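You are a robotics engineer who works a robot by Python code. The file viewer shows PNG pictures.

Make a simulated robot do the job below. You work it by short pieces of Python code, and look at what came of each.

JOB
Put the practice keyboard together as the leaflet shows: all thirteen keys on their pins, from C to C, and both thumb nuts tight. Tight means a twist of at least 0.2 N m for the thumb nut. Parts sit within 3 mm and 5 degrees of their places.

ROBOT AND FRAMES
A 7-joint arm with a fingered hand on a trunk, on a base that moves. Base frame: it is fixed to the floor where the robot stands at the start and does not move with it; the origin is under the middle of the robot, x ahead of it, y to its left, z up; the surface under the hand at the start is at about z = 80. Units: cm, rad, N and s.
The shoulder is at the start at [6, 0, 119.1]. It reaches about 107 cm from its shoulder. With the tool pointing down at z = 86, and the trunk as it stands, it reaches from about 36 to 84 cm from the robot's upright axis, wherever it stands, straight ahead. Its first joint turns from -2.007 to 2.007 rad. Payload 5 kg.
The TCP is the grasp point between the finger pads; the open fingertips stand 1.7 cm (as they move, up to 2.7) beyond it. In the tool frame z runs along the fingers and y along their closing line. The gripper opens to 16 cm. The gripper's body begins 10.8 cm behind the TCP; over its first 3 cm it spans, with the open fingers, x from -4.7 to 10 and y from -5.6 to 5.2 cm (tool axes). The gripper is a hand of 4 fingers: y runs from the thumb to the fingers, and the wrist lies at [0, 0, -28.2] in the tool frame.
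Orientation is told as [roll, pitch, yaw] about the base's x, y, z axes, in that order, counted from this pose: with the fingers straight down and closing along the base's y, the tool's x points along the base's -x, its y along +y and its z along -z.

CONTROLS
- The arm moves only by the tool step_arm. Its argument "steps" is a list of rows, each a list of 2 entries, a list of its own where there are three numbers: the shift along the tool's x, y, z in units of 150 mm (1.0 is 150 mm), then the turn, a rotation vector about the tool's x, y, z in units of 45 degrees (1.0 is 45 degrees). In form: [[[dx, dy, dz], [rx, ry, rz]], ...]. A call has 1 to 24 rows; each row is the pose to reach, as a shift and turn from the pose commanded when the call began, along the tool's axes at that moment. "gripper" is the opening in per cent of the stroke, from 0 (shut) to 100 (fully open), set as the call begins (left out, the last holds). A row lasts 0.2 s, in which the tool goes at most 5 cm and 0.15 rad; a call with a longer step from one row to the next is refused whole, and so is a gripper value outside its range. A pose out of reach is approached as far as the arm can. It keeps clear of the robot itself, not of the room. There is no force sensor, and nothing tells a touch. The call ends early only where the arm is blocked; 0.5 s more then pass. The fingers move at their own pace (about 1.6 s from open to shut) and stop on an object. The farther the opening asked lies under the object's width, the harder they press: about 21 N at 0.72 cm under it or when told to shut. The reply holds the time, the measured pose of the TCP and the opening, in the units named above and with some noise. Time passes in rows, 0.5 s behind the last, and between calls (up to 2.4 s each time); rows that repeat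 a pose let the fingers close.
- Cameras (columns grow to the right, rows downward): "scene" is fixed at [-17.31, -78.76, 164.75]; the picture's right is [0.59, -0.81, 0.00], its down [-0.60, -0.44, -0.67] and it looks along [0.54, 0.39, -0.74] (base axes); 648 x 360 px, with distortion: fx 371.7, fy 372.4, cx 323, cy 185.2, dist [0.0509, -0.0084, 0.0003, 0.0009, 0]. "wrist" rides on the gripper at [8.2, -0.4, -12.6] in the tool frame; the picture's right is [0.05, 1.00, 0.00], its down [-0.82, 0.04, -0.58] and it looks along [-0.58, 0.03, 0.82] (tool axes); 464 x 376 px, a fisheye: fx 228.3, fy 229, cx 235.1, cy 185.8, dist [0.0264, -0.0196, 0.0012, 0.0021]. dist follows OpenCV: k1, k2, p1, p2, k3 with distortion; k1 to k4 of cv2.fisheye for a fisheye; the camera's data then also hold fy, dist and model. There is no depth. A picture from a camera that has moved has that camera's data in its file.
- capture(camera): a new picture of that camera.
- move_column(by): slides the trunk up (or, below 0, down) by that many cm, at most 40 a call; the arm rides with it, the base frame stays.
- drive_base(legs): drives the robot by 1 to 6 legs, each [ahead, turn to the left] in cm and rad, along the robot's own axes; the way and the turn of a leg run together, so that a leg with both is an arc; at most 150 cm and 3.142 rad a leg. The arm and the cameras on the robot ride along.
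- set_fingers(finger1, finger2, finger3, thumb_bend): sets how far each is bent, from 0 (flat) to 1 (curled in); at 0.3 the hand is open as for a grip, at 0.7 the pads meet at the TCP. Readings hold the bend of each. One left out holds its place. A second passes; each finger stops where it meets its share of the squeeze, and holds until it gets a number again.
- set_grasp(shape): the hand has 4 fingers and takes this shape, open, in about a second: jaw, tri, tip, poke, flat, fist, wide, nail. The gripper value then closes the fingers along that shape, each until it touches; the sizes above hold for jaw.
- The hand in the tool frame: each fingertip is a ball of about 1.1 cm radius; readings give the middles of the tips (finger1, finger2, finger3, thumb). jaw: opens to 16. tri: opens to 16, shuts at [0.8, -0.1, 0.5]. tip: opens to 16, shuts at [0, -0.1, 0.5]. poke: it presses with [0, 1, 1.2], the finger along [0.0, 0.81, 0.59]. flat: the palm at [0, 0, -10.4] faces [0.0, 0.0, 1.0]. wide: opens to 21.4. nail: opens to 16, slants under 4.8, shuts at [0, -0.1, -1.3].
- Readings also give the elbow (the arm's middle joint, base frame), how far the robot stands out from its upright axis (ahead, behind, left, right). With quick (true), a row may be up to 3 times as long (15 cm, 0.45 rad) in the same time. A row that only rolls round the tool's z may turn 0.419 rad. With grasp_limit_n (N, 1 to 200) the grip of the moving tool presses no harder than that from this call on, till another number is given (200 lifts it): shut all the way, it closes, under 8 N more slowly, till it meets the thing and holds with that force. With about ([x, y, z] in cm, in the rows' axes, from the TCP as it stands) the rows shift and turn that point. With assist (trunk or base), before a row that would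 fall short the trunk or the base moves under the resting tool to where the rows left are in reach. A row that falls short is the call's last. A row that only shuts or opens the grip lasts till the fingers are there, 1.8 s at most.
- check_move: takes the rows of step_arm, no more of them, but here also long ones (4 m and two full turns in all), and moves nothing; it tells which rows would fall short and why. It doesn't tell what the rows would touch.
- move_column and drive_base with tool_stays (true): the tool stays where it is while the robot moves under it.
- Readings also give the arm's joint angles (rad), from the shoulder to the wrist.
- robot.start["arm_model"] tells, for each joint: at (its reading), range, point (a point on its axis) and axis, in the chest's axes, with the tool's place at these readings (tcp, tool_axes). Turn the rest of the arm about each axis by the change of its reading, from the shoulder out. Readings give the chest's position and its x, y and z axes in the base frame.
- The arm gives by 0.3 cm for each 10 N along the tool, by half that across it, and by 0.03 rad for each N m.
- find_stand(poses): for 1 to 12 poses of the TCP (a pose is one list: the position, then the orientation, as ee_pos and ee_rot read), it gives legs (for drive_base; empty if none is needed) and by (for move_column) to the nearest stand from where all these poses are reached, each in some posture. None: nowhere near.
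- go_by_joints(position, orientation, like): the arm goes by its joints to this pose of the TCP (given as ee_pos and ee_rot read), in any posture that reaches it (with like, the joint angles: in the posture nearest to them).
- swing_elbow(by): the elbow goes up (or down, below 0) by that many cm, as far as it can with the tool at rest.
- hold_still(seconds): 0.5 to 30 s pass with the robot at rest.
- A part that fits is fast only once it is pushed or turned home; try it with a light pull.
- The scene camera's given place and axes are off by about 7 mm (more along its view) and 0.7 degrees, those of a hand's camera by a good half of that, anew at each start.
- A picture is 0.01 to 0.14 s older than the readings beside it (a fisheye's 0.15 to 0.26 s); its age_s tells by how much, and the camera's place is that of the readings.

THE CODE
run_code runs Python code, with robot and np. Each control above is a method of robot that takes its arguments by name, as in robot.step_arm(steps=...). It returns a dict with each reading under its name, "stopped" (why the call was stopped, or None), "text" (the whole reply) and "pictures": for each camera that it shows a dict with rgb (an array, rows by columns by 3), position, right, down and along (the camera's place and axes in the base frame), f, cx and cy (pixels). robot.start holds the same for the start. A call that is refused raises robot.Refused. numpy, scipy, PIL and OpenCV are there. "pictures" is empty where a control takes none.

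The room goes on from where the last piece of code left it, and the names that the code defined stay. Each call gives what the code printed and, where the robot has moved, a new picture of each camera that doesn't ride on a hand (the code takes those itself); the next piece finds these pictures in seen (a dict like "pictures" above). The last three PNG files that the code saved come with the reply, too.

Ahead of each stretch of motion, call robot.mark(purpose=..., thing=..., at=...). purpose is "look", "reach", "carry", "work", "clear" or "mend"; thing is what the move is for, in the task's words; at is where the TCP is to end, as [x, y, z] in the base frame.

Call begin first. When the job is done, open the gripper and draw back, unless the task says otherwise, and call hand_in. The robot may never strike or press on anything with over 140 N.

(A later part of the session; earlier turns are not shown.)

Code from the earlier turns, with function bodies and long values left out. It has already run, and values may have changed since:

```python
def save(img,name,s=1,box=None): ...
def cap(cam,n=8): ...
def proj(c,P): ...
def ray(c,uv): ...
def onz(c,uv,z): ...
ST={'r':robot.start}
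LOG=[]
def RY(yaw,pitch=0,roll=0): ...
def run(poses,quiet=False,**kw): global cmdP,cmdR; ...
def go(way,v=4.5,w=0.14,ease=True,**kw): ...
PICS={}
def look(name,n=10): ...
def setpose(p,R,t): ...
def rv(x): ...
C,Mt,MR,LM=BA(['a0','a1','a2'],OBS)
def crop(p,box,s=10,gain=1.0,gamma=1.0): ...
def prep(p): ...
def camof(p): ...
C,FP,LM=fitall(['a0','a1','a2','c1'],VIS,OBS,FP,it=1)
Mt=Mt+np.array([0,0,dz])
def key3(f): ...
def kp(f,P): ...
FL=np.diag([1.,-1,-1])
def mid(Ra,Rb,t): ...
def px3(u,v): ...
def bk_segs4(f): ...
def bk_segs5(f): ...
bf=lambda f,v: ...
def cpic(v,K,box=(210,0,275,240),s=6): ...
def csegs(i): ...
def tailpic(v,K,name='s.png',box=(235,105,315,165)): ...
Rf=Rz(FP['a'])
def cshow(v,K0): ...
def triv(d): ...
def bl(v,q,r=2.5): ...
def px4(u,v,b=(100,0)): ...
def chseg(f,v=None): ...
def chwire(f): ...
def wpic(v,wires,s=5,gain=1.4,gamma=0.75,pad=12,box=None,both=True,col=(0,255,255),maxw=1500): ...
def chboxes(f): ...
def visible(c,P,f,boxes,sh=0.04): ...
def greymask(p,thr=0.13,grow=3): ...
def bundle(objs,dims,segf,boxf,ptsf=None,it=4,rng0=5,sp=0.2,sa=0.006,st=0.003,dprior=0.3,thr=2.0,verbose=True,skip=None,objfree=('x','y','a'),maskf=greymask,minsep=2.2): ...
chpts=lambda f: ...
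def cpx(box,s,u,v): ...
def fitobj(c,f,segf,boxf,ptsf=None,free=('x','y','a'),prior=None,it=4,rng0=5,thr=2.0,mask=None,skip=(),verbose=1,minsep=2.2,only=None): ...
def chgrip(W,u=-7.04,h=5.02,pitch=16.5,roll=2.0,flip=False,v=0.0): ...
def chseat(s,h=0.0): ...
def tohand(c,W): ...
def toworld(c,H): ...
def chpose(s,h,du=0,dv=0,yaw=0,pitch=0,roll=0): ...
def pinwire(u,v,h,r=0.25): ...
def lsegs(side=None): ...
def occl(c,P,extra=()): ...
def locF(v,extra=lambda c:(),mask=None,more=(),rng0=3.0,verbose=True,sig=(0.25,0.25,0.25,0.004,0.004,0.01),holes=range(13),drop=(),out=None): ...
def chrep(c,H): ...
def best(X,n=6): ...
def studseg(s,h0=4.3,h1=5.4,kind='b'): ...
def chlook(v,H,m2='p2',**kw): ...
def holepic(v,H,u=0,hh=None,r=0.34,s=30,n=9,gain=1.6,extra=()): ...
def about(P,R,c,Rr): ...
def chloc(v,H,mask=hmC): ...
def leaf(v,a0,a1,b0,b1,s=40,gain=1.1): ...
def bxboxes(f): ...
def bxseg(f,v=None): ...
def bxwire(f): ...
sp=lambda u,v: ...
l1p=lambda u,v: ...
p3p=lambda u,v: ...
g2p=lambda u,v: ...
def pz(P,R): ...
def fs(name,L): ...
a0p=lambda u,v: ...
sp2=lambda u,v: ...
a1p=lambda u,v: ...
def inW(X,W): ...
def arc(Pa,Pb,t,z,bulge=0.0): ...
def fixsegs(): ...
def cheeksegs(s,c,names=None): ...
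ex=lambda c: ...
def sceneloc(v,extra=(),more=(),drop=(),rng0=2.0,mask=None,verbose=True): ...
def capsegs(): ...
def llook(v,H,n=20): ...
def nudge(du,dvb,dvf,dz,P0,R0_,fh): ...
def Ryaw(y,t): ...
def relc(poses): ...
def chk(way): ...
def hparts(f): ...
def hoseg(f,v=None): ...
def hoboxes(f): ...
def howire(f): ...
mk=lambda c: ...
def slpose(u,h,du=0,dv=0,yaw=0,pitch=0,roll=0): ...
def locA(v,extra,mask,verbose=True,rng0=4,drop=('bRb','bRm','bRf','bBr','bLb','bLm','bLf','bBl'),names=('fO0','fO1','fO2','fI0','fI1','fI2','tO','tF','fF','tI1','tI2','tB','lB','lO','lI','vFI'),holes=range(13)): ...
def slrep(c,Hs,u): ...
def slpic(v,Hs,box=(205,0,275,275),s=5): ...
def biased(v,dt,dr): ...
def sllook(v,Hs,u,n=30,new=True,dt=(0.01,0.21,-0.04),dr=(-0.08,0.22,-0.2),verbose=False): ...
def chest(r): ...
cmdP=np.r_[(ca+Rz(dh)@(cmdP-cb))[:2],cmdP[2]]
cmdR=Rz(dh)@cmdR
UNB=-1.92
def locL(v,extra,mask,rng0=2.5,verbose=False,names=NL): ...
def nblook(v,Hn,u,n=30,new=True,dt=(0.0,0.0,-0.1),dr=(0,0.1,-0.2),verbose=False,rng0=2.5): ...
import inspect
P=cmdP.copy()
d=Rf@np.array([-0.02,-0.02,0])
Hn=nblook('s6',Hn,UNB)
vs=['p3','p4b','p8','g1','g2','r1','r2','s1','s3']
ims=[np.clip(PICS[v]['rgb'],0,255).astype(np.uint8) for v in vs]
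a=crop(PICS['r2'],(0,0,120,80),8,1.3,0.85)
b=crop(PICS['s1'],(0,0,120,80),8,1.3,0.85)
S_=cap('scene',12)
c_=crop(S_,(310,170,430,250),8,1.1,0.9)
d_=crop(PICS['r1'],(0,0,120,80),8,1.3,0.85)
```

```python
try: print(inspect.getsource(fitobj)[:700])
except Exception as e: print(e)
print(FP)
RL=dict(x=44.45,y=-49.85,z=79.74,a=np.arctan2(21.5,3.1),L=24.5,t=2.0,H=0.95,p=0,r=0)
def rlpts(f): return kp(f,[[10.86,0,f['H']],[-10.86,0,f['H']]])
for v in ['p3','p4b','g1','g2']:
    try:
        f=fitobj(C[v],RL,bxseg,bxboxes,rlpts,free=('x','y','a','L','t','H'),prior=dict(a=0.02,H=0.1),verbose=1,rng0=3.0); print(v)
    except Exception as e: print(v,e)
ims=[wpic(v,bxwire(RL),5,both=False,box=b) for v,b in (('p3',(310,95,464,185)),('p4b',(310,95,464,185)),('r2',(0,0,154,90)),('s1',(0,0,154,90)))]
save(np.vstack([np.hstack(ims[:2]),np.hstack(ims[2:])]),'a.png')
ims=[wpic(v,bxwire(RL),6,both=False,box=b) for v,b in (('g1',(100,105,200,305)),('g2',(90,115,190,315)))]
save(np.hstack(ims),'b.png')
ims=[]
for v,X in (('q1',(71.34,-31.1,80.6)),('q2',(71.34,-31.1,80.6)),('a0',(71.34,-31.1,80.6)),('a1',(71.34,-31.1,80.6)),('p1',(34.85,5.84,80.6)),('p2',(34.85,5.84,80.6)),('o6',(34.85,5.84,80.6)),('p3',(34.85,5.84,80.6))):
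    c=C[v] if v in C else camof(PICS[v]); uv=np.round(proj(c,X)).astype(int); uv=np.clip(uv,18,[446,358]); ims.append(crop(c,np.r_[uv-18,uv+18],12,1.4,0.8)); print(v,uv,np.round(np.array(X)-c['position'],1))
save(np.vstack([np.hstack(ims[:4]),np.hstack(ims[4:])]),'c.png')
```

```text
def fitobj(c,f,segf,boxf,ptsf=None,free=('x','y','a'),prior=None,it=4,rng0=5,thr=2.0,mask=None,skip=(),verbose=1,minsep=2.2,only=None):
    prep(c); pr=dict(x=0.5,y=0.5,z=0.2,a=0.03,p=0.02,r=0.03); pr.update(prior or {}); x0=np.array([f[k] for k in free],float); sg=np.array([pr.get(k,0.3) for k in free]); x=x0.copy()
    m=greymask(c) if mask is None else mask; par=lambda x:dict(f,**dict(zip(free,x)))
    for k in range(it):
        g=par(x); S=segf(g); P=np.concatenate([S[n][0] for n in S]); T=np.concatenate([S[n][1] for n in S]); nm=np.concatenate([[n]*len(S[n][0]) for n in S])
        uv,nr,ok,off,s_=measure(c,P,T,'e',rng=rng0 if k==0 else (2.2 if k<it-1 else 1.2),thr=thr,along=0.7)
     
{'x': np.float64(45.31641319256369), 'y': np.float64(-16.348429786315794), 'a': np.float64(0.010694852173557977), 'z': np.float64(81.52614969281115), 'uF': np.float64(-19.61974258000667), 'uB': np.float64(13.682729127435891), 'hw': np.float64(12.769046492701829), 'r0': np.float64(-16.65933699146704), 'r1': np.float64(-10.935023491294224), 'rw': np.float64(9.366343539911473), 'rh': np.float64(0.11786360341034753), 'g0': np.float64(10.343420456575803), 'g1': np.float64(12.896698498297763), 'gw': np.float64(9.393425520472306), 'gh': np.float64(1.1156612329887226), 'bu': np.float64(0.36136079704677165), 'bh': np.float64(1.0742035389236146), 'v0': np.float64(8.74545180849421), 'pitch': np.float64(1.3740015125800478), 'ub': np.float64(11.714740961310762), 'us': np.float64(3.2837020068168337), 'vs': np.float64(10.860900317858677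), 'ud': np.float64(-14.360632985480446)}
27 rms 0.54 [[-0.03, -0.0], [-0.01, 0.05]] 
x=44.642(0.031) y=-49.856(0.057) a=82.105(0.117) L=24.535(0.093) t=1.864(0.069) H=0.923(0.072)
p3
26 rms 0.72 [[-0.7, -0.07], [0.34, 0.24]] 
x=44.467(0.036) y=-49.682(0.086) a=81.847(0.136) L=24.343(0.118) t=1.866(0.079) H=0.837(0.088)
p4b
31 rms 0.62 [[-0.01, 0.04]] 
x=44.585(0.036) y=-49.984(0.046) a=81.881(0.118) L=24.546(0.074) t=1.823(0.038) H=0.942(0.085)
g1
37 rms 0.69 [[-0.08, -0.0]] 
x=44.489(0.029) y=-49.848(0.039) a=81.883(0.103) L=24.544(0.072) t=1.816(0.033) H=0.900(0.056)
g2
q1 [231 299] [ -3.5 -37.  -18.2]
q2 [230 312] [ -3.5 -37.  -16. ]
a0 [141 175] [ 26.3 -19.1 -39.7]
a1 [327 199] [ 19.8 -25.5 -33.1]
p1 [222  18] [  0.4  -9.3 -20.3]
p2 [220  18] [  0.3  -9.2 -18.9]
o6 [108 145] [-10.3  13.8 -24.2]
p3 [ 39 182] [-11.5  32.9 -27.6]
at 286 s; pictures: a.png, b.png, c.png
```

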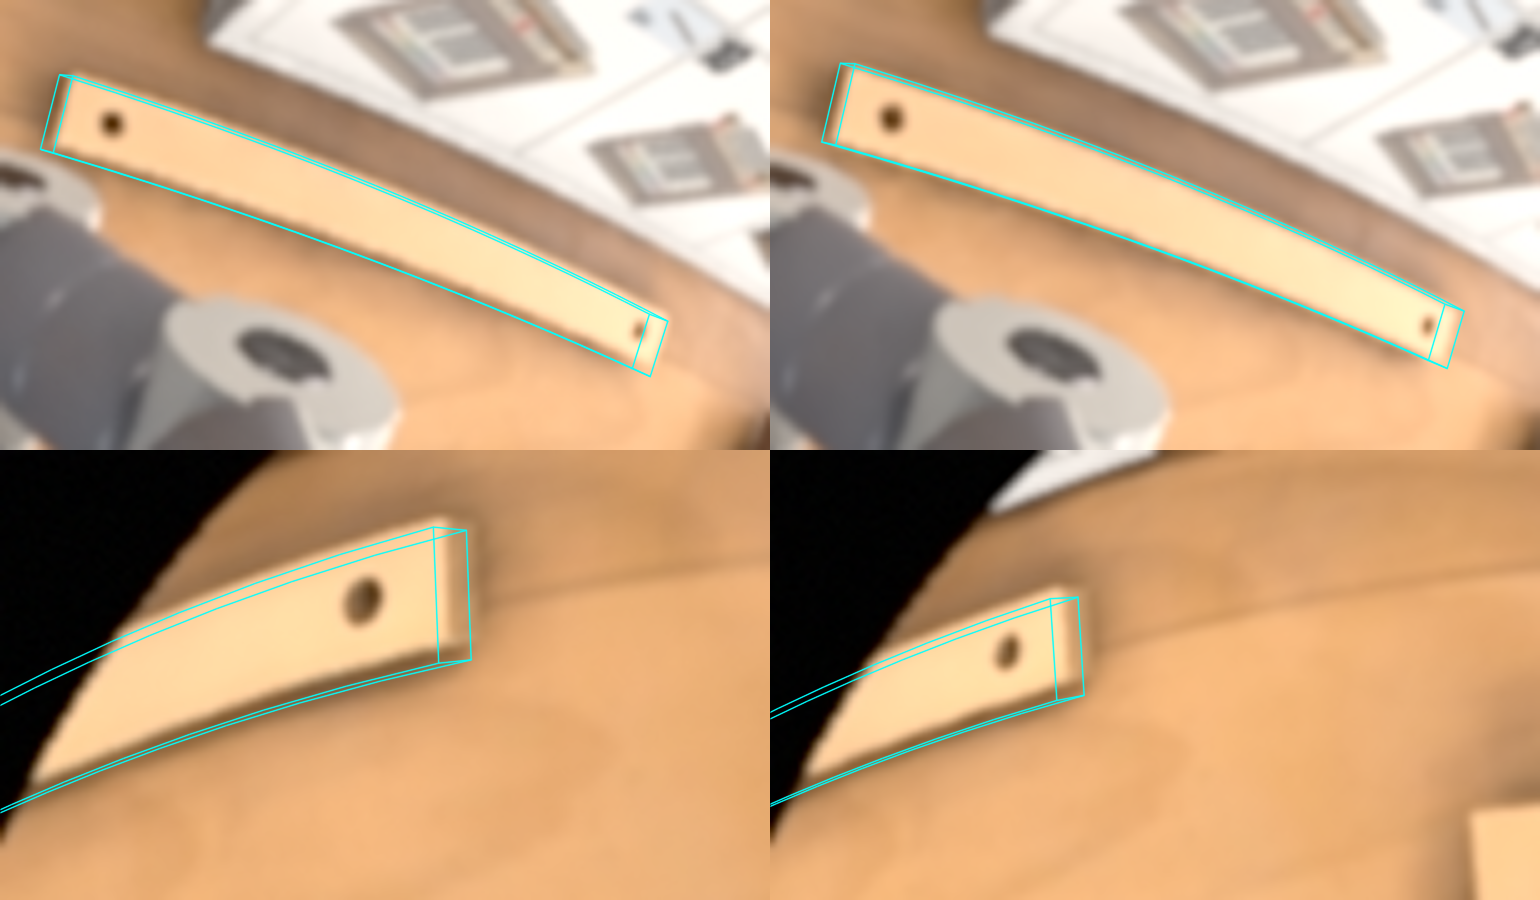

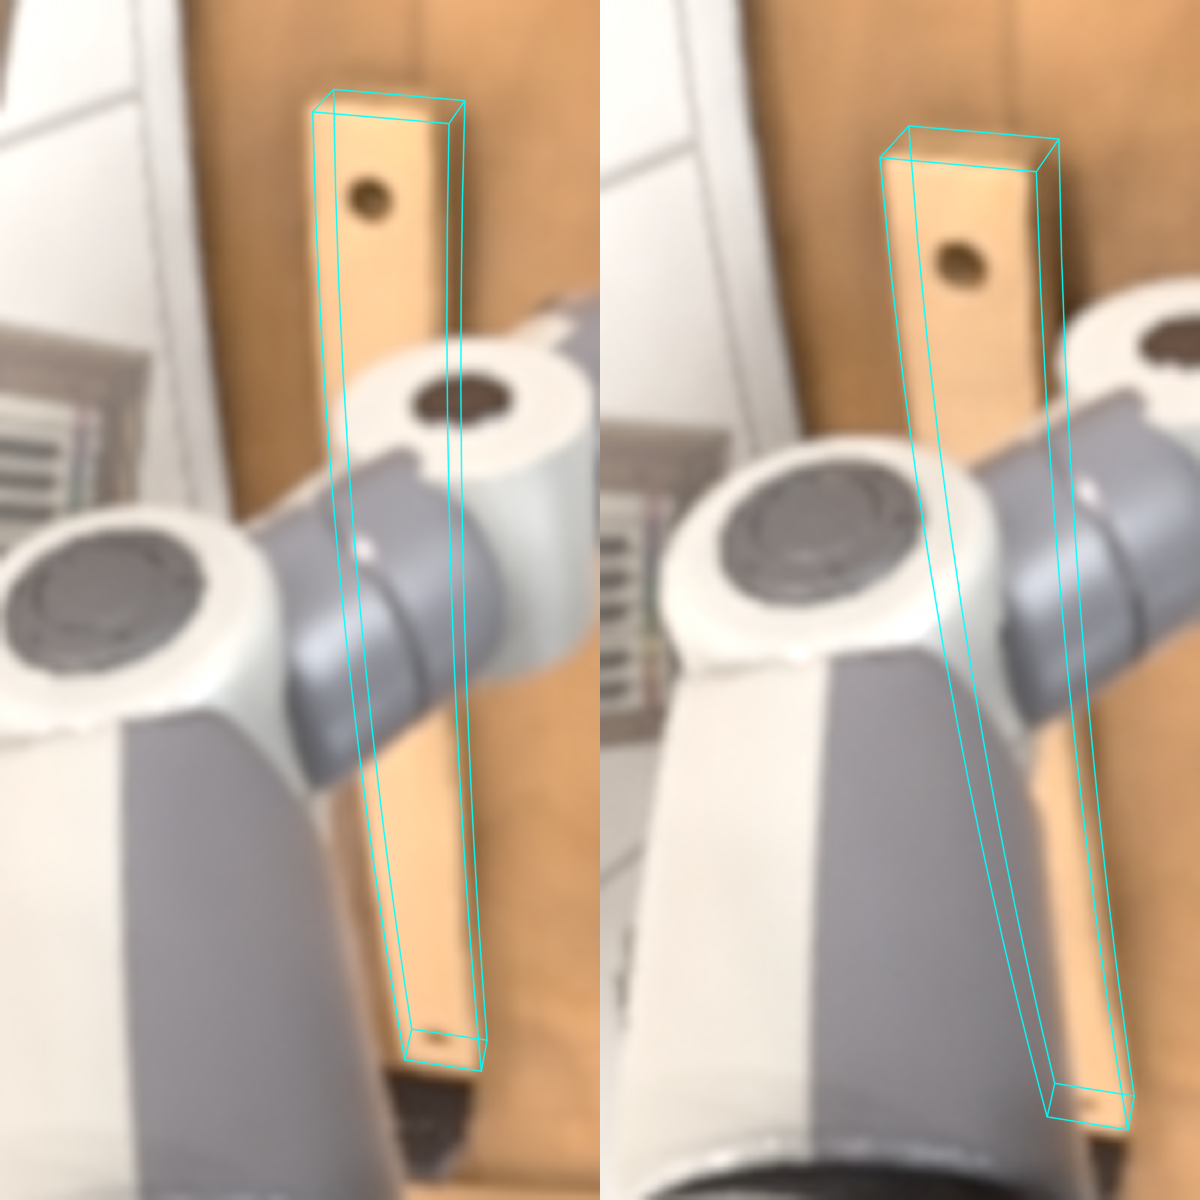

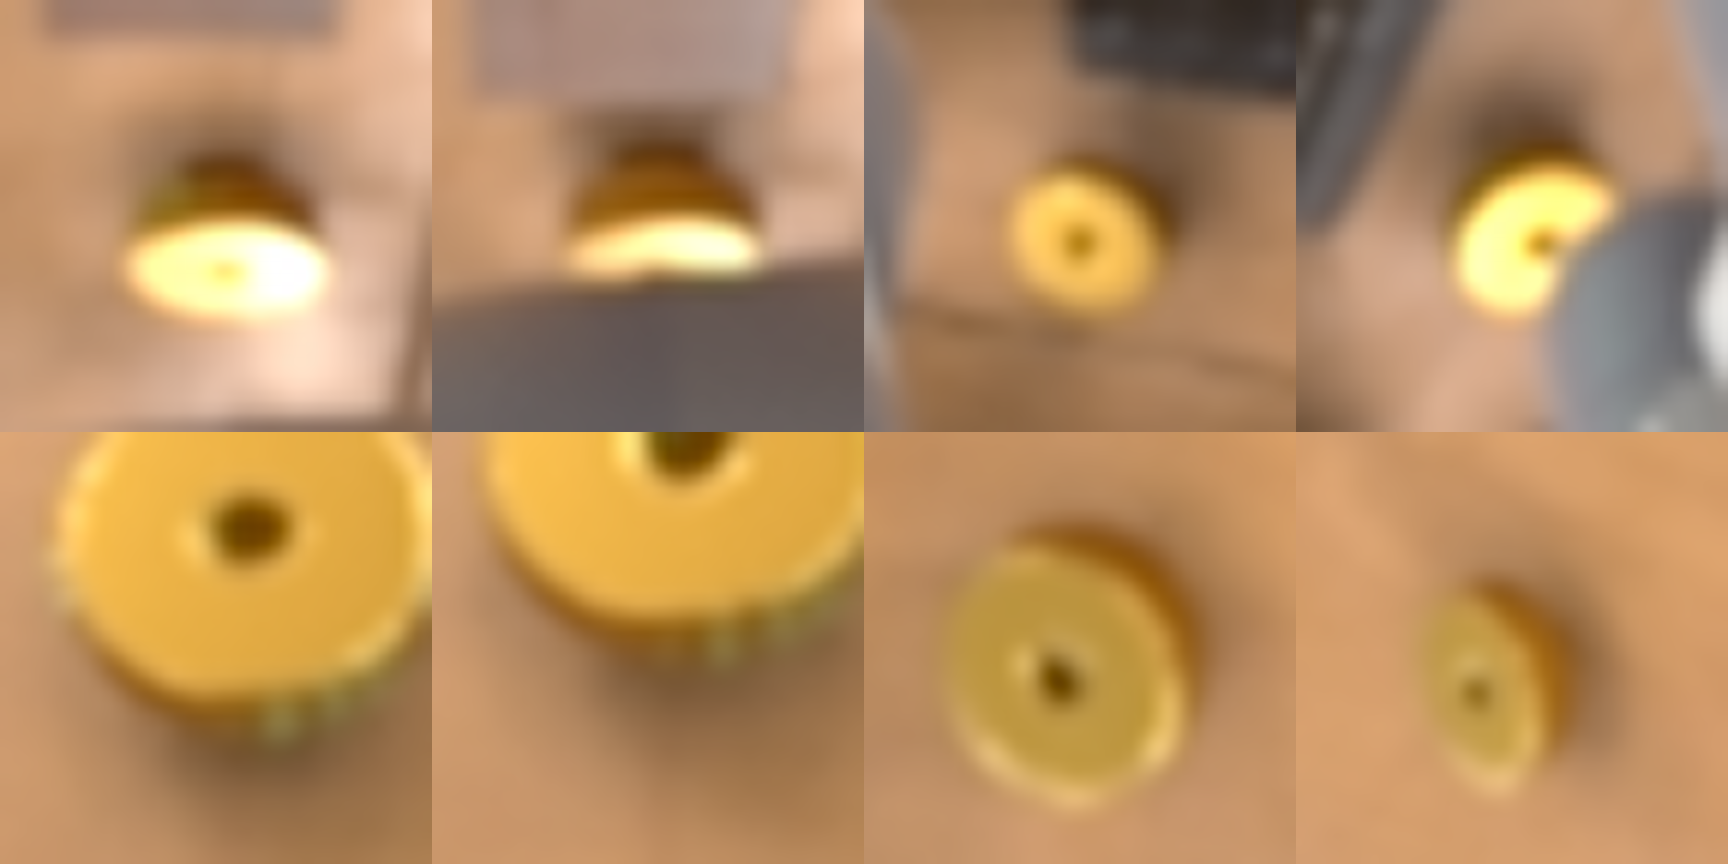

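```python
RL=dict(x=44.53,y=-49.87,z=79.74,a=np.radians(81.9),L=24.53,t=1.82,H=0.9,p=0,r=0)
Rr_,or_=key3(RL)
# leaflet foot edge in several views: find the white->dark edge
def edge_pts(v,pts):
    return np.array([onz(C[v],np.array(p,float),79.74) for p in pts])
for v,rows in (('g1',range(20,190,20)),('g2',range(20,190,20))):
    g=PICS[v]['rgb'][...,2]; out=[]
    for y in rows:
        d=np.diff(g[y,100:160]); i=np.argmin(d); w=np.clip(-d[max(i-2,0):i+3],0,None); x=100+(np.arange(max(i-2,0),i+3)[:len(w)]*w).sum()/w.sum()+0.5
        X=onz(C[v],np.array([x,y]),79.74); out.append(np.round((Rr_.T@(X-or_))[:2],2))
    print(v,np.round(Rr_.T@(C[v]['position']-or_),1),[tuple(o) for o in out])
for v,cols in (('p3',range(358,440,10)),('p4b',range(358,440,10))):
    g=PICS[v]['rgb'][...,2]; out=[]
    for x in cols:
        y0=int(95+(x-355)*0.48); d=np.diff(g[y0:y0+18,x]); i=np.argmin(d); w=np.clip(-d[max(i-2,0):i+3],0,None); y=y0+(np.arange(max(i-2,0),i+3)[:len(w)]*w).sum()/w.sum()+0.5
        X=onz(C[v],np.array([x,y]),79.74); out.append(np.round((Rr_.T@(X-or_))[:2],2))
    print(v,np.round(Rr_.T@(C[v]['position']-or_),1),[tuple(o) for o in out])
for X in ((48.6,-42.3,79.7),(63.2,-44.3,105.8),(42.6,-83.8,79.7)): print(np.round(Rr_.T@(np.array(X)-or_),2))
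print(ST['r']['text'])
```

```text
g1 [-19.3   5.4  18.5] [(np.float64(-20.84), np.float64(-3.42)), (np.float64(-19.13), np.float64(-3.4)), (np.float64(-17.43), np.float64(-3.38)), (np.float64(-15.69), np.float64(-3.36)), (np.float64(-13.9), np.float64(-3.35)), (np.float64(-12.03), np.float64(-3.33)), (np.float64(-10.03), np.float64(-3.32)), (np.float64(-7.86), np.float64(-3.3)), (np.float64(-5.47), np.float64(-3.29))]
g2 [-19.3   5.6  15. ] [(np.float64(-20.79), np.float64(-3.28)), (np.float64(-19.35), np.float64(-3.25)), (np.float64(-17.92), np.float64(-3.26)), (np.float64(-16.46), np.float64(-3.23)), (np.float64(-14.95), np.float64(-3.22)), (np.float64(-13.37), np.float64(-3.23)), (np.float64(-11.69), np.float64(-3.21)), (np.float64(-9.87), np.float64(-3.2)), (np.float64(-7.87), np.float64(-3.19))]
p3 [22.9  1.4 28.4] [(np.float64(7.2), np.float64(-3.0)), (np.float64(5.51), np.float64(-3.03)), (np.float64(3.71), np.float64(-3.05)), (np.float64(1.79), np.float64(-3.08)), (np.float64(-0.27), np.float64(-3.1)), (np.float64(-2.5), np.float64(-3.12)), (np.float64(-4.94), np.float64(-3.15)), (np.float64(-7.62), np.float64(-3.17)), (np.float64(-10.6), np.float64(-3.22))]
p4b [22.7  1.6 27. ] [(np.float64(7.7), np.float64(-2.84)), (np.float64(6.1), np.float64(-2.85)), (np.float64(4.38), np.float64(-2.85)), (np.float64(2.56), np.float64(-2.86)), (np.float64(0.61), np.float64(-2.88)), (np.float64(-1.51), np.float64(-2.89)), (np.float64(-3.82), np.float64(-2.91)), (np.float64(-6.37), np.float64(-2.92)), (np.float64(-9.2), np.float64(-2.95))]
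[ 8.07 -2.96 -0.04]
[  8.15 -17.7   26.06]
[-33.86  -2.87  -0.04]
time: 286.4
ee_pos: [43.28, -16.37, 89.76]
ee_rot: [0.146, 0.006, -1.562]
opening: 0.28
shape: jaw
bend: [0.7, 0.7, 0.7, 0.69]
fingertips: [[2.99, 1.14, 0.54], [-0.03, 1.22, 0.57], [-3.05, 1.23, 0.59], [-0.01, -1.35, 0.31]]
joint angles: [-0.312, 0.442, -0.298, 2.396, 0.716, 0.3, -1.201]
elbow: [25.63, -6.91, 153.39]
joints allow a turn about the tool's z of: [4.887, -3.491]
trunk travel left (down, up): [-80.9, 18.1]
robot x, y, heading: [0.34, -1.49, -0.403]
stands out: [52.4, 30.2, 34.5, 34.5]
chest position: [0.42, -1.33, 119.96]
chest axes: [[0.9193, -0.3936, 0.0001], [0.3936, 0.9193, -0.0002], [0.0, 0.0003, 1.0]]
at 286 s; pictures: none, as the robot has not moved
```

```python
rows=[]
for P_,R_,r_ in LOG:
    if 'fingertips' in r_: t=np.array(r_['fingertips']); rows.append([r_['opening'],*t[0],*t[1],*t[2],*t[3],*r_['bend']])
rows=np.array(rows); o=np.argsort(rows[:,0]); last=-1
for a in rows[o]:
    if a[0]-last>0.18: print(np.round(a,2).tolist()); last=a[0]
print(robot.start.get('fingertips'),robot.start.get('opening'),robot.start.get('bend'))
print({k:np.round(p['tips'][1][1]-p['tips'][3][1]-2.2,1) for k,p in PICS.items() if 'tips' in p})
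```

```text
[0.19, 3.02, 0.71, 0.49, 0.01, 1.72, 0.72, -3.03, -0.25, 0.19, -0.05, -1.21, 0.35, 0.71, 0.66, 0.75, 0.69]
[0.61, 2.99, 1.27, 0.64, -0.07, 1.29, 0.6, -2.99, 1.38, 0.56, 0.0, -1.53, 0.47, 0.69, 0.69, 0.69, 0.68]
[0.79, 2.96, 1.34, 0.67, -0.11, 1.43, 0.58, -2.95, 1.42, 0.53, 0.01, -1.68, 0.38, 0.69, 0.69, 0.68, 0.68]
[1.0, 3.0, 1.25, 0.66, -0.04, 1.29, 0.6, -2.97, 1.4, 0.58, -0.01, -1.67, 0.33, 0.69, 0.69, 0.68, 0.67]
[1.5, 2.96, 1.83, 0.6, 0.03, 1.77, 0.68, -2.93, 1.8, 0.54, 0.03, -2.0, 0.32, 0.66, 0.66, 0.66, 0.66]
[1.76, 2.93, 1.76, 0.61, -0.03, 1.93, 0.56, -3.03, 2.01, 0.67, -0.04, -2.23, 0.34, 0.66, 0.66, 0.65, 0.66]
[1.95, 2.96, 2.06, 0.74, -0.05, 1.99, 0.66, -3.04, 2.02, 0.58, -0.05, -2.19, 0.32, 0.65, 0.65, 0.65, 0.65]
[2.15, 2.97, 2.1, 0.71, 0.01, 2.15, 0.71, -2.97, 2.07, 0.61, 0.01, -2.43, 0.48, 0.65, 0.65, 0.65, 0.64]
[2.33, 2.92, 2.17, 0.61, 0.02, 2.23, 0.61, -3.03, 2.19, 0.58, 0.0, -2.56, 0.52, 0.64, 0.64, 0.64, 0.64]
[2.61, 2.99, 2.12, 0.62, -0.06, 2.23, 0.55, -2.95, 2.08, 0.64, -0.02, -2.63, 0.4, 0.65, 0.65, 0.65, 0.63]
[2.93, 2.98, 2.43, 0.57, -0.02, 2.61, 0.71, -3.0, 2.43, 0.58, -0.06, -2.68, 0.39, 0.63, 0.63, 0.63, 0.63]
[3.22, 3.0, 2.73, 0.64, 0.0, 2.63, 0.61, -2.93, 2.77, 0.56, -0.06, -2.95, 0.42, 0.62, 0.62, 0.62, 0.62]
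[3.47, 3.11, 2.16, 0.59, -0.08, 1.47, 0.56, -3.01, 2.27, 0.66, -0.05, -1.63, 0.57, 0.64, 0.68, 0.64, 0.69]
[3.93, 2.94, 3.0, 0.74, -0.02, 3.0, 0.69, -3.05, 2.94, 0.65, 0.04, -3.17, 0.44, 0.6, 0.6, 0.61, 0.6]
[4.4, 2.96, 3.14, 0.57, 0.01, 3.34, 0.71, -3.02, 3.17, 0.64, -0.03, -3.43, 0.4, 0.59, 0.59, 0.59, 0.59]
[4.87, 3.05, 3.61, 0.71, 0.05, 3.48, 0.69, -2.95, 3.47, 0.59, 0.0, -3.64, 0.39, 0.57, 0.58, 0.58, 0.58]
[16.01, 3.06, 8.96, 0.68, -0.04, 8.94, 0.59, -3.02, 9.11, 0.53, -0.02, -9.19, 0.45, 0.3, 0.3, 0.3, 0.3]
[[2.99, 9.04, 0.7], [0.03, 8.98, 0.65], [-2.98, 9.07, 0.7], [-0.02, -9.19, 0.45]] 16.01 [0.3, 0.3, 0.3, 0.3]
{'a0': np.float64(16.0), 'a1': np.float64(15.9), 'a2': np.float64(15.9), 'c1': np.float64(2.3), 'c2': np.float64(0.9), 'c3': np.float64(0.9), 'c4': np.float64(0.9), 'c5': np.float64(0.9), 'c5b': np.float64(0.9), 'c6': np.float64(0.8), 'c7': np.float64(0.8), 'c8': np.float64(0.8), 'c9': np.float64(0.8), 'c10': np.float64(2.3), 'd1': np.float64(2.5), 'd2': np.float64(0.8), 'd3': np.float64(0.7), 'd4': np.float64(3.0), 'd5': np.float64(0.8), 'd6': np.float64(0.9), 'd7': np.float64(0.9), 'd8': np.float64(0.9), 'd9': np.float64(2.4), 'e1': np.float64(2.6), 'e2': np.float64(0.8), 'e3': np.float64(0.8), 'e4': np.float64(0.8), 'e5': np.float64(2.1), 'f1': np.float64(2.6), 'f2': np.float64(1.0), 'f3': np.float64(0.8), 'f4': np.float64(0.8), 'f5': np.float64(2.2), 'g1': np.float64(2.5), 'g2': np.float64(0.9), 'g3': np.float64(0.9), 'g4': np.float64(0.9), 'g5': np.float64(2.3), 'h0': np.float64(2.6), 'h1': np.float64(2.6), 'h2': np.float64(0.8), 'h3': np.float64(0.8), 'h4': np.float64(0.8), 'h5': np.float64(2.1), 'i1': np.float64(2.6), 'i2': np.float64(0.9), 'i3': np.float64(0.9), 'i4': np.float64(0.8), 'i5': np.float64(2.3), 'j1': np.float64(3.4), 'j2': np.float64(1.9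), 'j3': np.float64(1.8), 'j4': np.float64(1.8), 'j5': np.float64(1.8), 'j6': np.float64(3.1), 'k1': np.float64(2.3), 'k2': np.float64(0.9), 'k3': np.float64(0.8), 'k4': np.float64(0.8), 'k5': np.float64(0.8), 'k6': np.float64(0.9), 'k7': np.float64(2.0), 'l1': np.float64(2.1), 'l2': np.float64(0.8), 'l3': np.float64(0.8), 'l4': np.float64(0.8), 'l5': np.float64(0.8), 'l6': np.float64(0.9), 'l7': np.float64(0.9), 'l8': np.float64(2.3), 'm1': np.float64(2.3), 'm2': np.float64(1.0), 'm3': np.float64(1.0), 'm4': np.float64(1.0), 'm5': np.float64(0.9), 'm6': np.float64(0.9), 'm7': np.float64(2.2), 'n1': np.float64(2.2), 'n2': np.float64(0.9), 'n3': np.float64(0.6), 'n4': np.float64(0.6), 'n5': np.float64(0.6), 'n6': np.float64(0.6), 'n7': np.float64(0.6), 'n8': np.float64(0.8), 'n9': np.float64(0.8), 'n10': np.float64(0.8), 'n11': np.float64(0.8), 'n12': np.float64(0.8), 'n13': np.float64(2.0), 'o1': np.float64(2.0), 'o2': np.float64(0.6), 'o3': np.float64(0.6), 'o4': np.float64(0.6), 'o5': np.float64(0.6), 'o6': np.float64(2.0), 'p1': np.float64(4.9), 'p2': np.float64(2.4), 'p3': np.float64(2.4), 'p4': np.float64(2.4), 'p4b': np.float64(2.4), 'p5': np.float64(2.4), 'p6': np.float64(2.4), 'p7': np.float64(2.3), 'p8': np.float64(4.6), 'q1': np.float64(4.6), 'q2': np.float64(2.7), 'q3': np.float64(2.4), 'q4': np.float64(2.4), 'q4b': np.float64(2.4), 'q5': np.float64(2.4), 'q6': np.float64(2.4), 'q7': np.float64(2.4), 'q8': np.float64(2.4), 'q9': np.float64(4.0), 'r1': np.float64(2.6), 'r1b': np.float64(2.6), 'r2': np.float64(0.4), 'r3': np.float64(0.3), 'r4': np.float64(0.3), 'r5': np.float64(0.3), 'r6': np.float64(0.3), 'r7': np.float64(0.3), 'r8': np.float64(0.3), 'r9': np.float64(0.3), 'r10': np.float64(2.5), 's1': np.float64(2.5), 's2': np.float64(0.4), 's3': np.float64(0.4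), 's4': np.float64(0.4), 's5': np.float64(0.4), 's6': np.float64(0.4)}
at 286 s; pictures: none, as the robot has not moved
```

```python
ims=[]
for v in ('a0','p1','p3','s4'):
    ims.append(crop(PICS[v],(0,60,464,330),2,1.2,0.85))
save(np.vstack([np.hstack(ims[:2]),np.hstack(ims[2:])]),'a.png')
print(Mt,MR,FL)
```

```text
[  8.33688702  -0.34678912 -12.7       ] [[ 0.05399911 -0.81415495 -0.57813131]
 [ 0.99853715  0.04242434  0.03352203]
 [-0.00276528 -0.57909575  0.81525485]] [[ 1.  0.  0.]
 [ 0. -1.  0.]
 [ 0.  0. -1.]]
at 286 s; pictures: a.png
```

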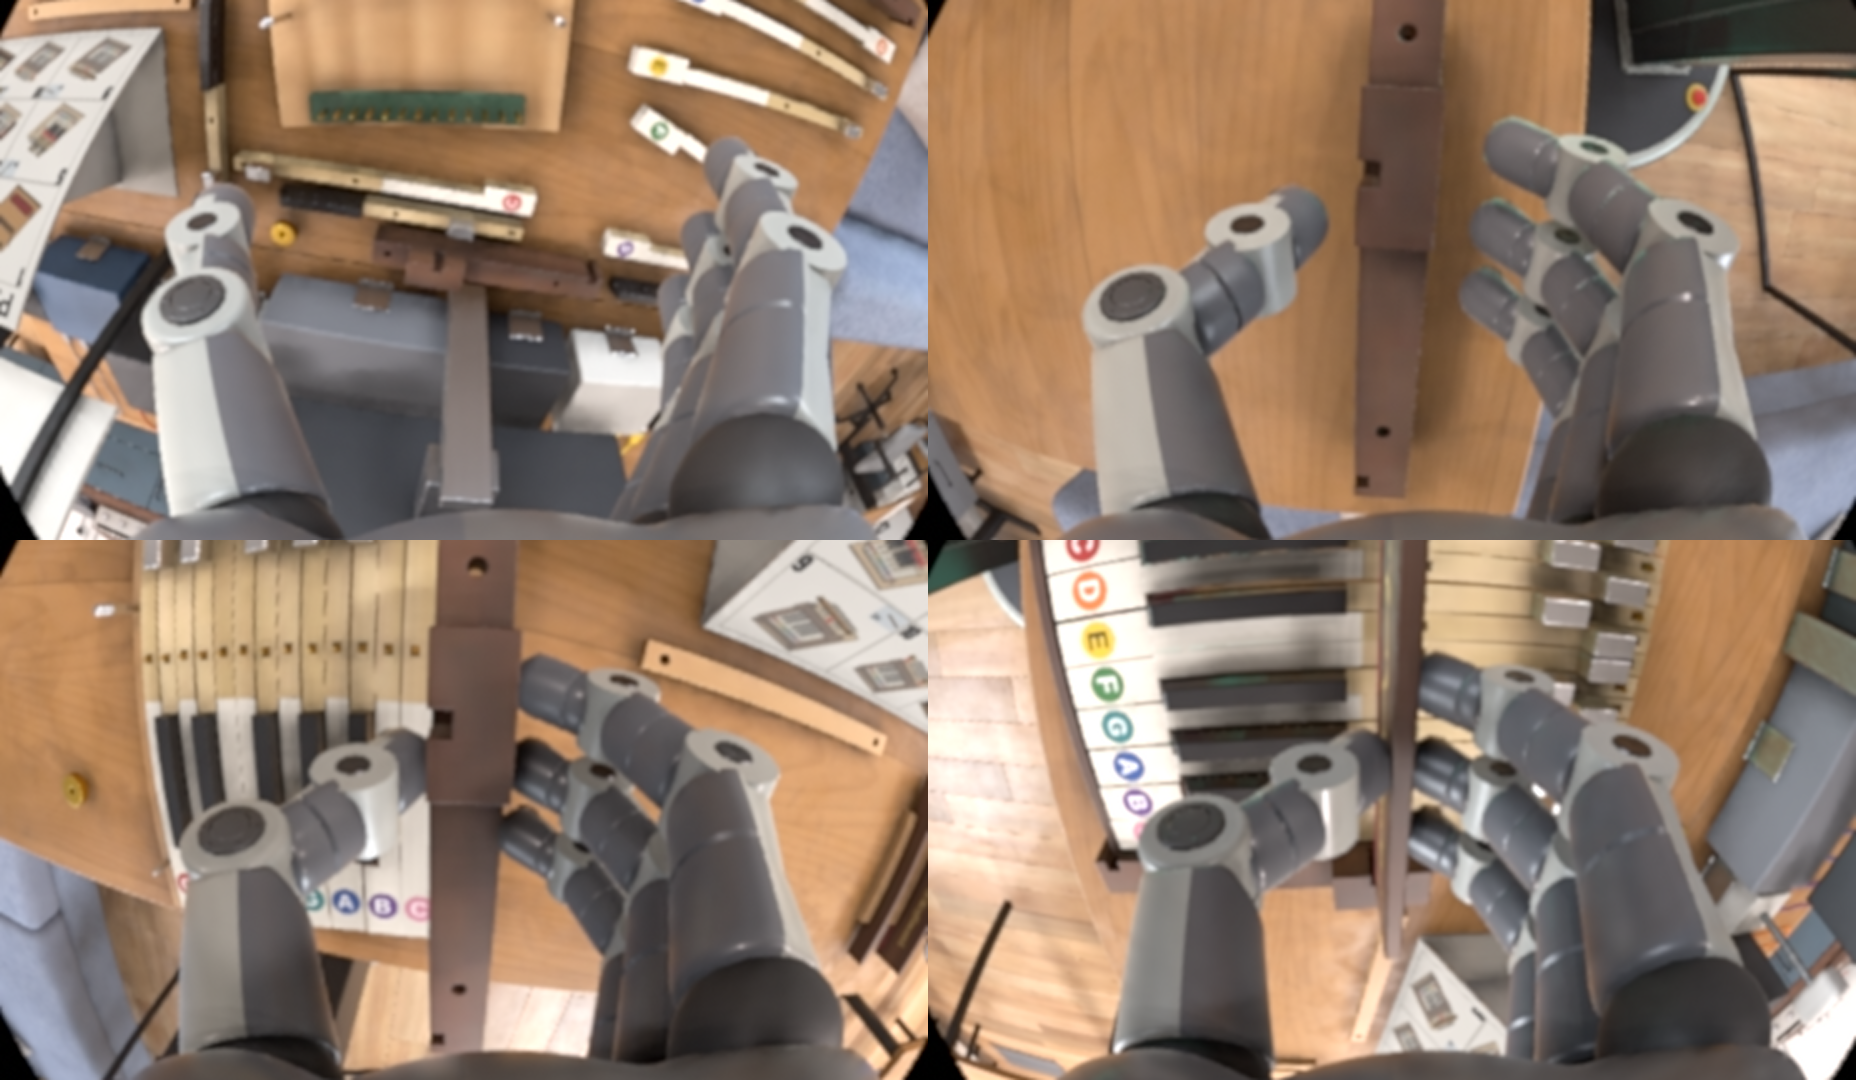

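```python
def toolray(uv,x):
    c=setpose(PICS['a0'],MR,Mt); d=ray(c,np.array(uv,float)); return c['position']+d*(x-c['position'][0])/d[0]
caps={16:dict(fh=(768,170),fk=(805,237),th=(202,221),tk=(192,300),o=(0,0)),
4.9:dict(fh=(1596,147),fk=(1694,222),th=(1247,224),tk=(1132,294),o=(928,0)),
2.4:dict(fh=(624,680),fk=(732,751),th=(353,764),tk=(231,830),o=(0,540)),
0.4:dict(fh=(1520,678),fk=(1631,745),th=(1314,763),tk=(1191,827),o=(928,540))}
for o,d in caps.items():
    s=''
    for k,x in (('fh',4.05),('fk',4.15),('th',1.25),('tk',1.4)):
        uv=cpx((0,60),2,d[k][0]-d['o'][0],d[k][1]-d['o'][1]); s+=' %s %s'%(k,np.round(toolray(uv,x)[1:],2))
    print(o,s)
```

```text
16  fh [ 8.88 -1.74] fk [ 7.38 -5.67] th [-8.46 -1.63] tk [-6.73 -5.42]
4.9  fh [ 5.64 -1.  ] fk [ 6.5  -5.16] th [-4.42 -1.61] tk [-6.5  -5.17]
2.4  fh [ 4.29 -0.83] fk [ 5.72 -4.8 ] th [-3.39 -1.54] tk [-5.81 -4.94]
0.4  fh [ 3.3  -0.93] fk [ 5.01 -4.64] th [-2.42 -1.42] tk [-5.   -4.75]
at 286 s; pictures: none, as the robot has not moved
```

```python
def railgrip(K,c,y,z,roll=0):
    R_,o_=key3(K); P=o_+R_@np.array([c,y,0]); P[2]=z
    return P,RY(np.degrees(K['a'])+180)@rv([np.radians(roll),0,0])
off=np.array([-0.35,0.5,0.15])
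Ph,Rh_=railgrip(RL,1.5,-2.2+7.45,84.6); Ph=Ph-off
P=cmdP.copy(); R=cmdR.copy(); up=-R[:,2]
robot.mark(purpose='clear',thing='name board',at=[float(x) for x in P+[0,0,4.5]])
Pu=P+np.array([0,0,4.3])
way=[(np.array([43.0,-21,95.0]),mid(R,Rh_,0.2)),(np.array([41.0,-33,92.5]),mid(R,Rh_,0.7)),(Ph+[0,2.5,3.0],Rh_),(Ph,Rh_)]
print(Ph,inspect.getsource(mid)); ok=chk([(Pu,R)]+way)
if ok:
    run([(P+[0,0,-0.08],R)],quiet=True)
    run([(P+[0,0,-0.08],R),(P+[0,0,0.3],R),(P+[0,0,1.8],R),(Pu,R)],gripper=15)
    robot.mark(purpose='reach',thing='rail',at=[float(x) for x in Ph+[0,0,-3]])
    go(way,v=4.0,gripper=79)
    p=look('t1',20); save(p['rgb'],'a.png',3)
```

```text
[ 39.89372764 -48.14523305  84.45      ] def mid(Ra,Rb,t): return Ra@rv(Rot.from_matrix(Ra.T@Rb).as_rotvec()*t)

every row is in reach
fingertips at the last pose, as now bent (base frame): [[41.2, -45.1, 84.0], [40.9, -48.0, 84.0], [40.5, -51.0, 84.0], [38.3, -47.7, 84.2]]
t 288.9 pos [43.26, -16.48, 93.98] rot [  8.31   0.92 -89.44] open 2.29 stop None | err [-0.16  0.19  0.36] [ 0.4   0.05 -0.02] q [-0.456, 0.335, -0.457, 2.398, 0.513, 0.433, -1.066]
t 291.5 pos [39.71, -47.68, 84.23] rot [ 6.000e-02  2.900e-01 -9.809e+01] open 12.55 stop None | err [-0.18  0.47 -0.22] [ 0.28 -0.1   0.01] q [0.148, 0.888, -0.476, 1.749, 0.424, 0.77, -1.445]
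at 292 s; pictures: scene, a.png
```

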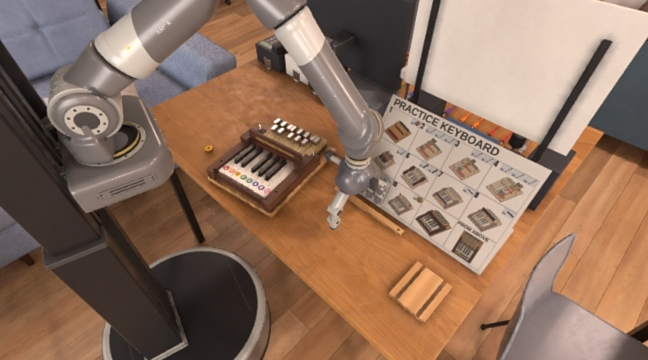

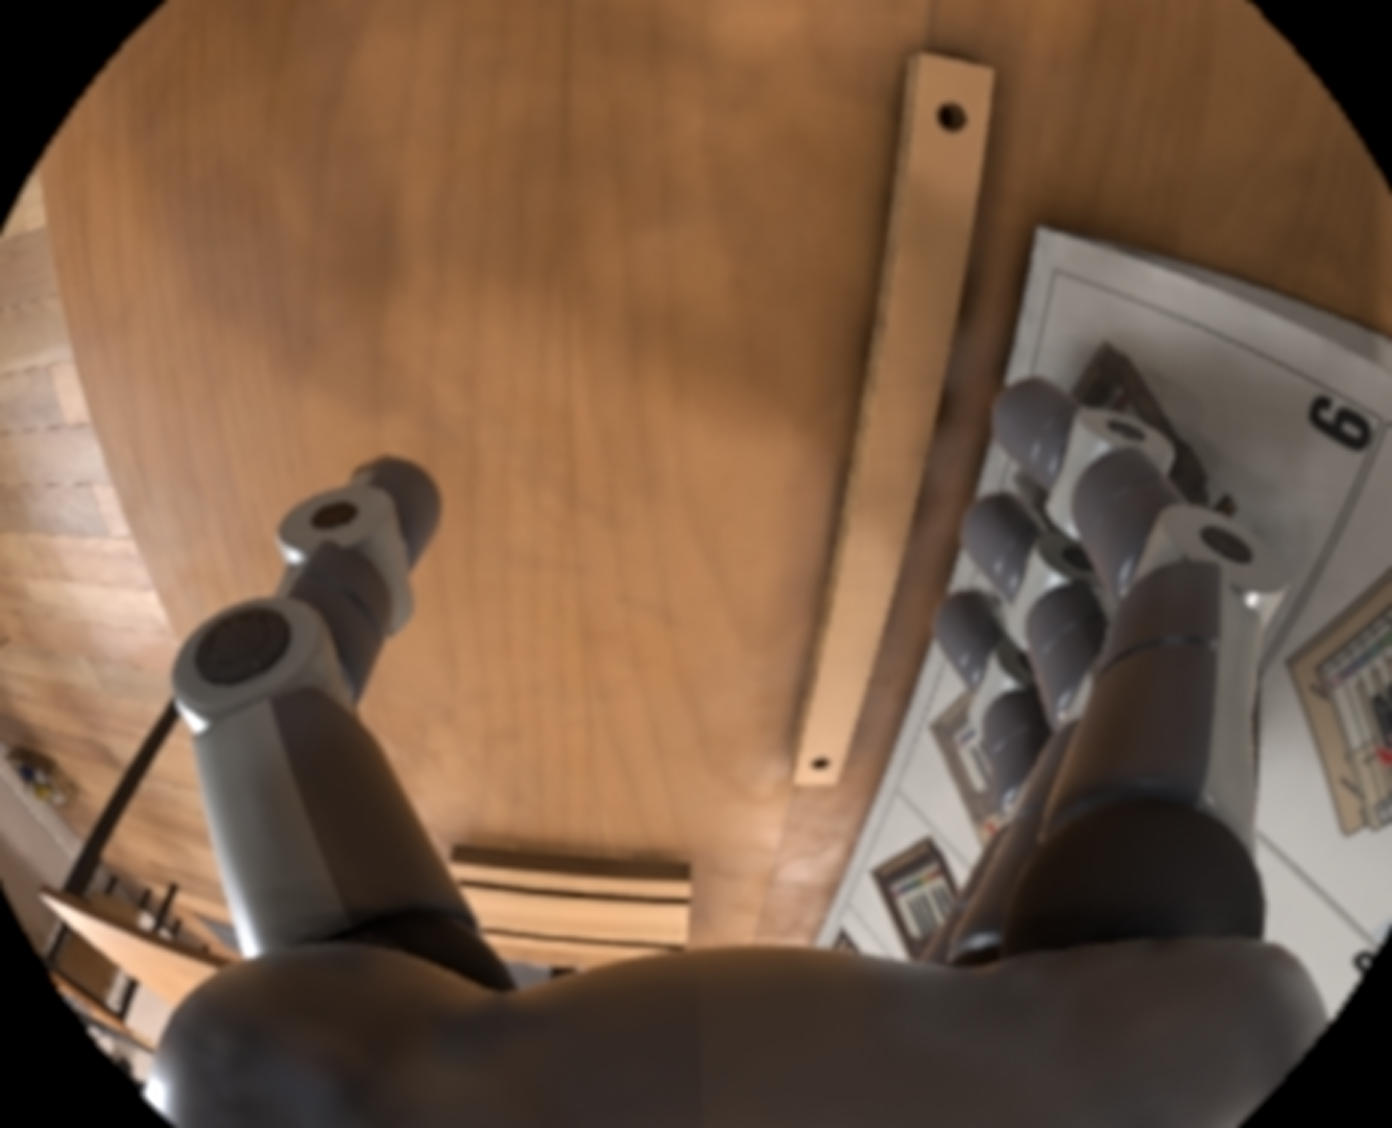

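```python
p=PICS['t1']; prep(p); C['t1']=camof(p); c=C['t1']
print(c['tP'],cmdP,p['tips'])
K=fitobj(c,RL,bxseg,bxboxes,rlpts,free=('x','y','a'),verbose=2,rng0=4,mask=np.zeros((376,464),bool))
K=fitobj(c,K,bxseg,bxboxes,rlpts,free=('x','y','z','a','L','t','H'),prior=dict(L=0.1,t=0.05,H=0.05,z=0.3),verbose=2,rng0=2,mask=np.zeros((376,464),bool))
Rr_,or_=key3(K)
print('tcp in rail frame',Rr_.T@(c['tP']-or_), 'cam',Rr_.T@(c['position']-or_))
for uv in (px3(1038,228),px3(1000,385),px3(900,740),px3(830,912)):
    print([np.round(Rr_.T@(onz(c,uv,K['z']+h)-or_),2) for h in (0,0.4)])
for k,uv,x in (('fh',px3(1126,431),4.05),('fk',px3(1225,545),4.15),('th',px3(334,515),1.25),('tk',px3(243,648),1.4)): print(k,np.round(toolray(uv,x)[1:],2))
# tips overlay
def sph(c,X,r):
    d=X-c['position']; n=np.linalg.norm(d); d=d/n; a=np.cross(d,[0.3,0.5,0.2]); a/=np.linalg.norm(a); b=np.cross(d,a); t=np.linspace(0,2*np.pi,41)
    return X-d*r*r/n+r*np.sqrt(1-r*r/n/n)*(np.outer(np.cos(t),a)+np.outer(np.sin(t),b))
ws=[sph(c,c['tP']+c['tR']@(t+[0,0,0.1]),0.97) for t in p['tips'][:3]]+[sph(c,c['tP']+c['tR']@(p['tips'][3]+[0,0,0.4]),1.15)]
save(wpic('t1',bxwire(K)+ws,6,box=(250,5,400,275)),'a.png')
save(wpic('t1',ws,8,box=(80,135,170,225)),'b.png')
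```

```text
[ 39.73517206 -47.7453208   84.29774582] [ 39.89372764 -48.14523305  84.45      ] [[ 3.03  7.28  0.55]
 [ 0.07  7.2   0.59]
 [-2.91  7.28  0.62]
 [-0.06 -7.7   0.35]]
58 rms 0.42 [[0.09, 0.12], [0.24, -1.81]] tL0 0.0(2) tL1 0.2(5) bL1 -0.0(2) tL2 0.6(5) bL2 0.1(5) tL3 0.2(5) bL3 0.1(5) vLP -0.1(4) tR0 -0.2(5) tR1 -0.2(5) tR2 -0.1(5) tR3 -0.2(5) eP -0.6(2) eM 1.2(3)
x=44.734(0.009) y=-49.948(0.016) a=81.822(0.064)
58 rms 0.23 [[0.15, 0.1], [-0.13, -0.1]] tL0 0.0(2) tL1 0.1(5) bL1 -0.0(2) tL2 0.2(5) bL2 0.0(5) tL3 0.1(5) bL3 -0.0(5) vLP -0.1(4) tR0 -0.0(5) tR1 0.0(5) tR2 0.1(5) tR3 -0.1(5) eP -0.6(2) eM -0.0(3)
x=44.659(0.014) y=-49.952(0.020) z=79.975(0.054) a=81.844(0.060) L=24.484(0.055) t=1.811(0.015) H=0.906(0.039)
tcp in rail frame [1.48560157 5.18681359 4.32260382] cam [ 9.75846965  5.55576897 17.06377619]
[array([ 8.56, -3.12,  0.  ]), array([ 8.59, -2.91,  0.4 ])]
[array([ 4.07, -2.99,  0.  ]), array([ 4.2 , -2.79,  0.4 ])]
[array([-10.6 ,  -3.35,   0.  ]), array([-10.12,  -3.14,   0.4 ])]
[array([-25.99,  -3.44,   0.  ]), array([-25.15,  -3.23,   0.4 ])]
fh [ 8.19 -1.73]
fk [ 7.59 -5.89]
th [-7.63 -1.73]
tk [-7.39 -5.94]
at 292 s; pictures: a.png, b.png
```

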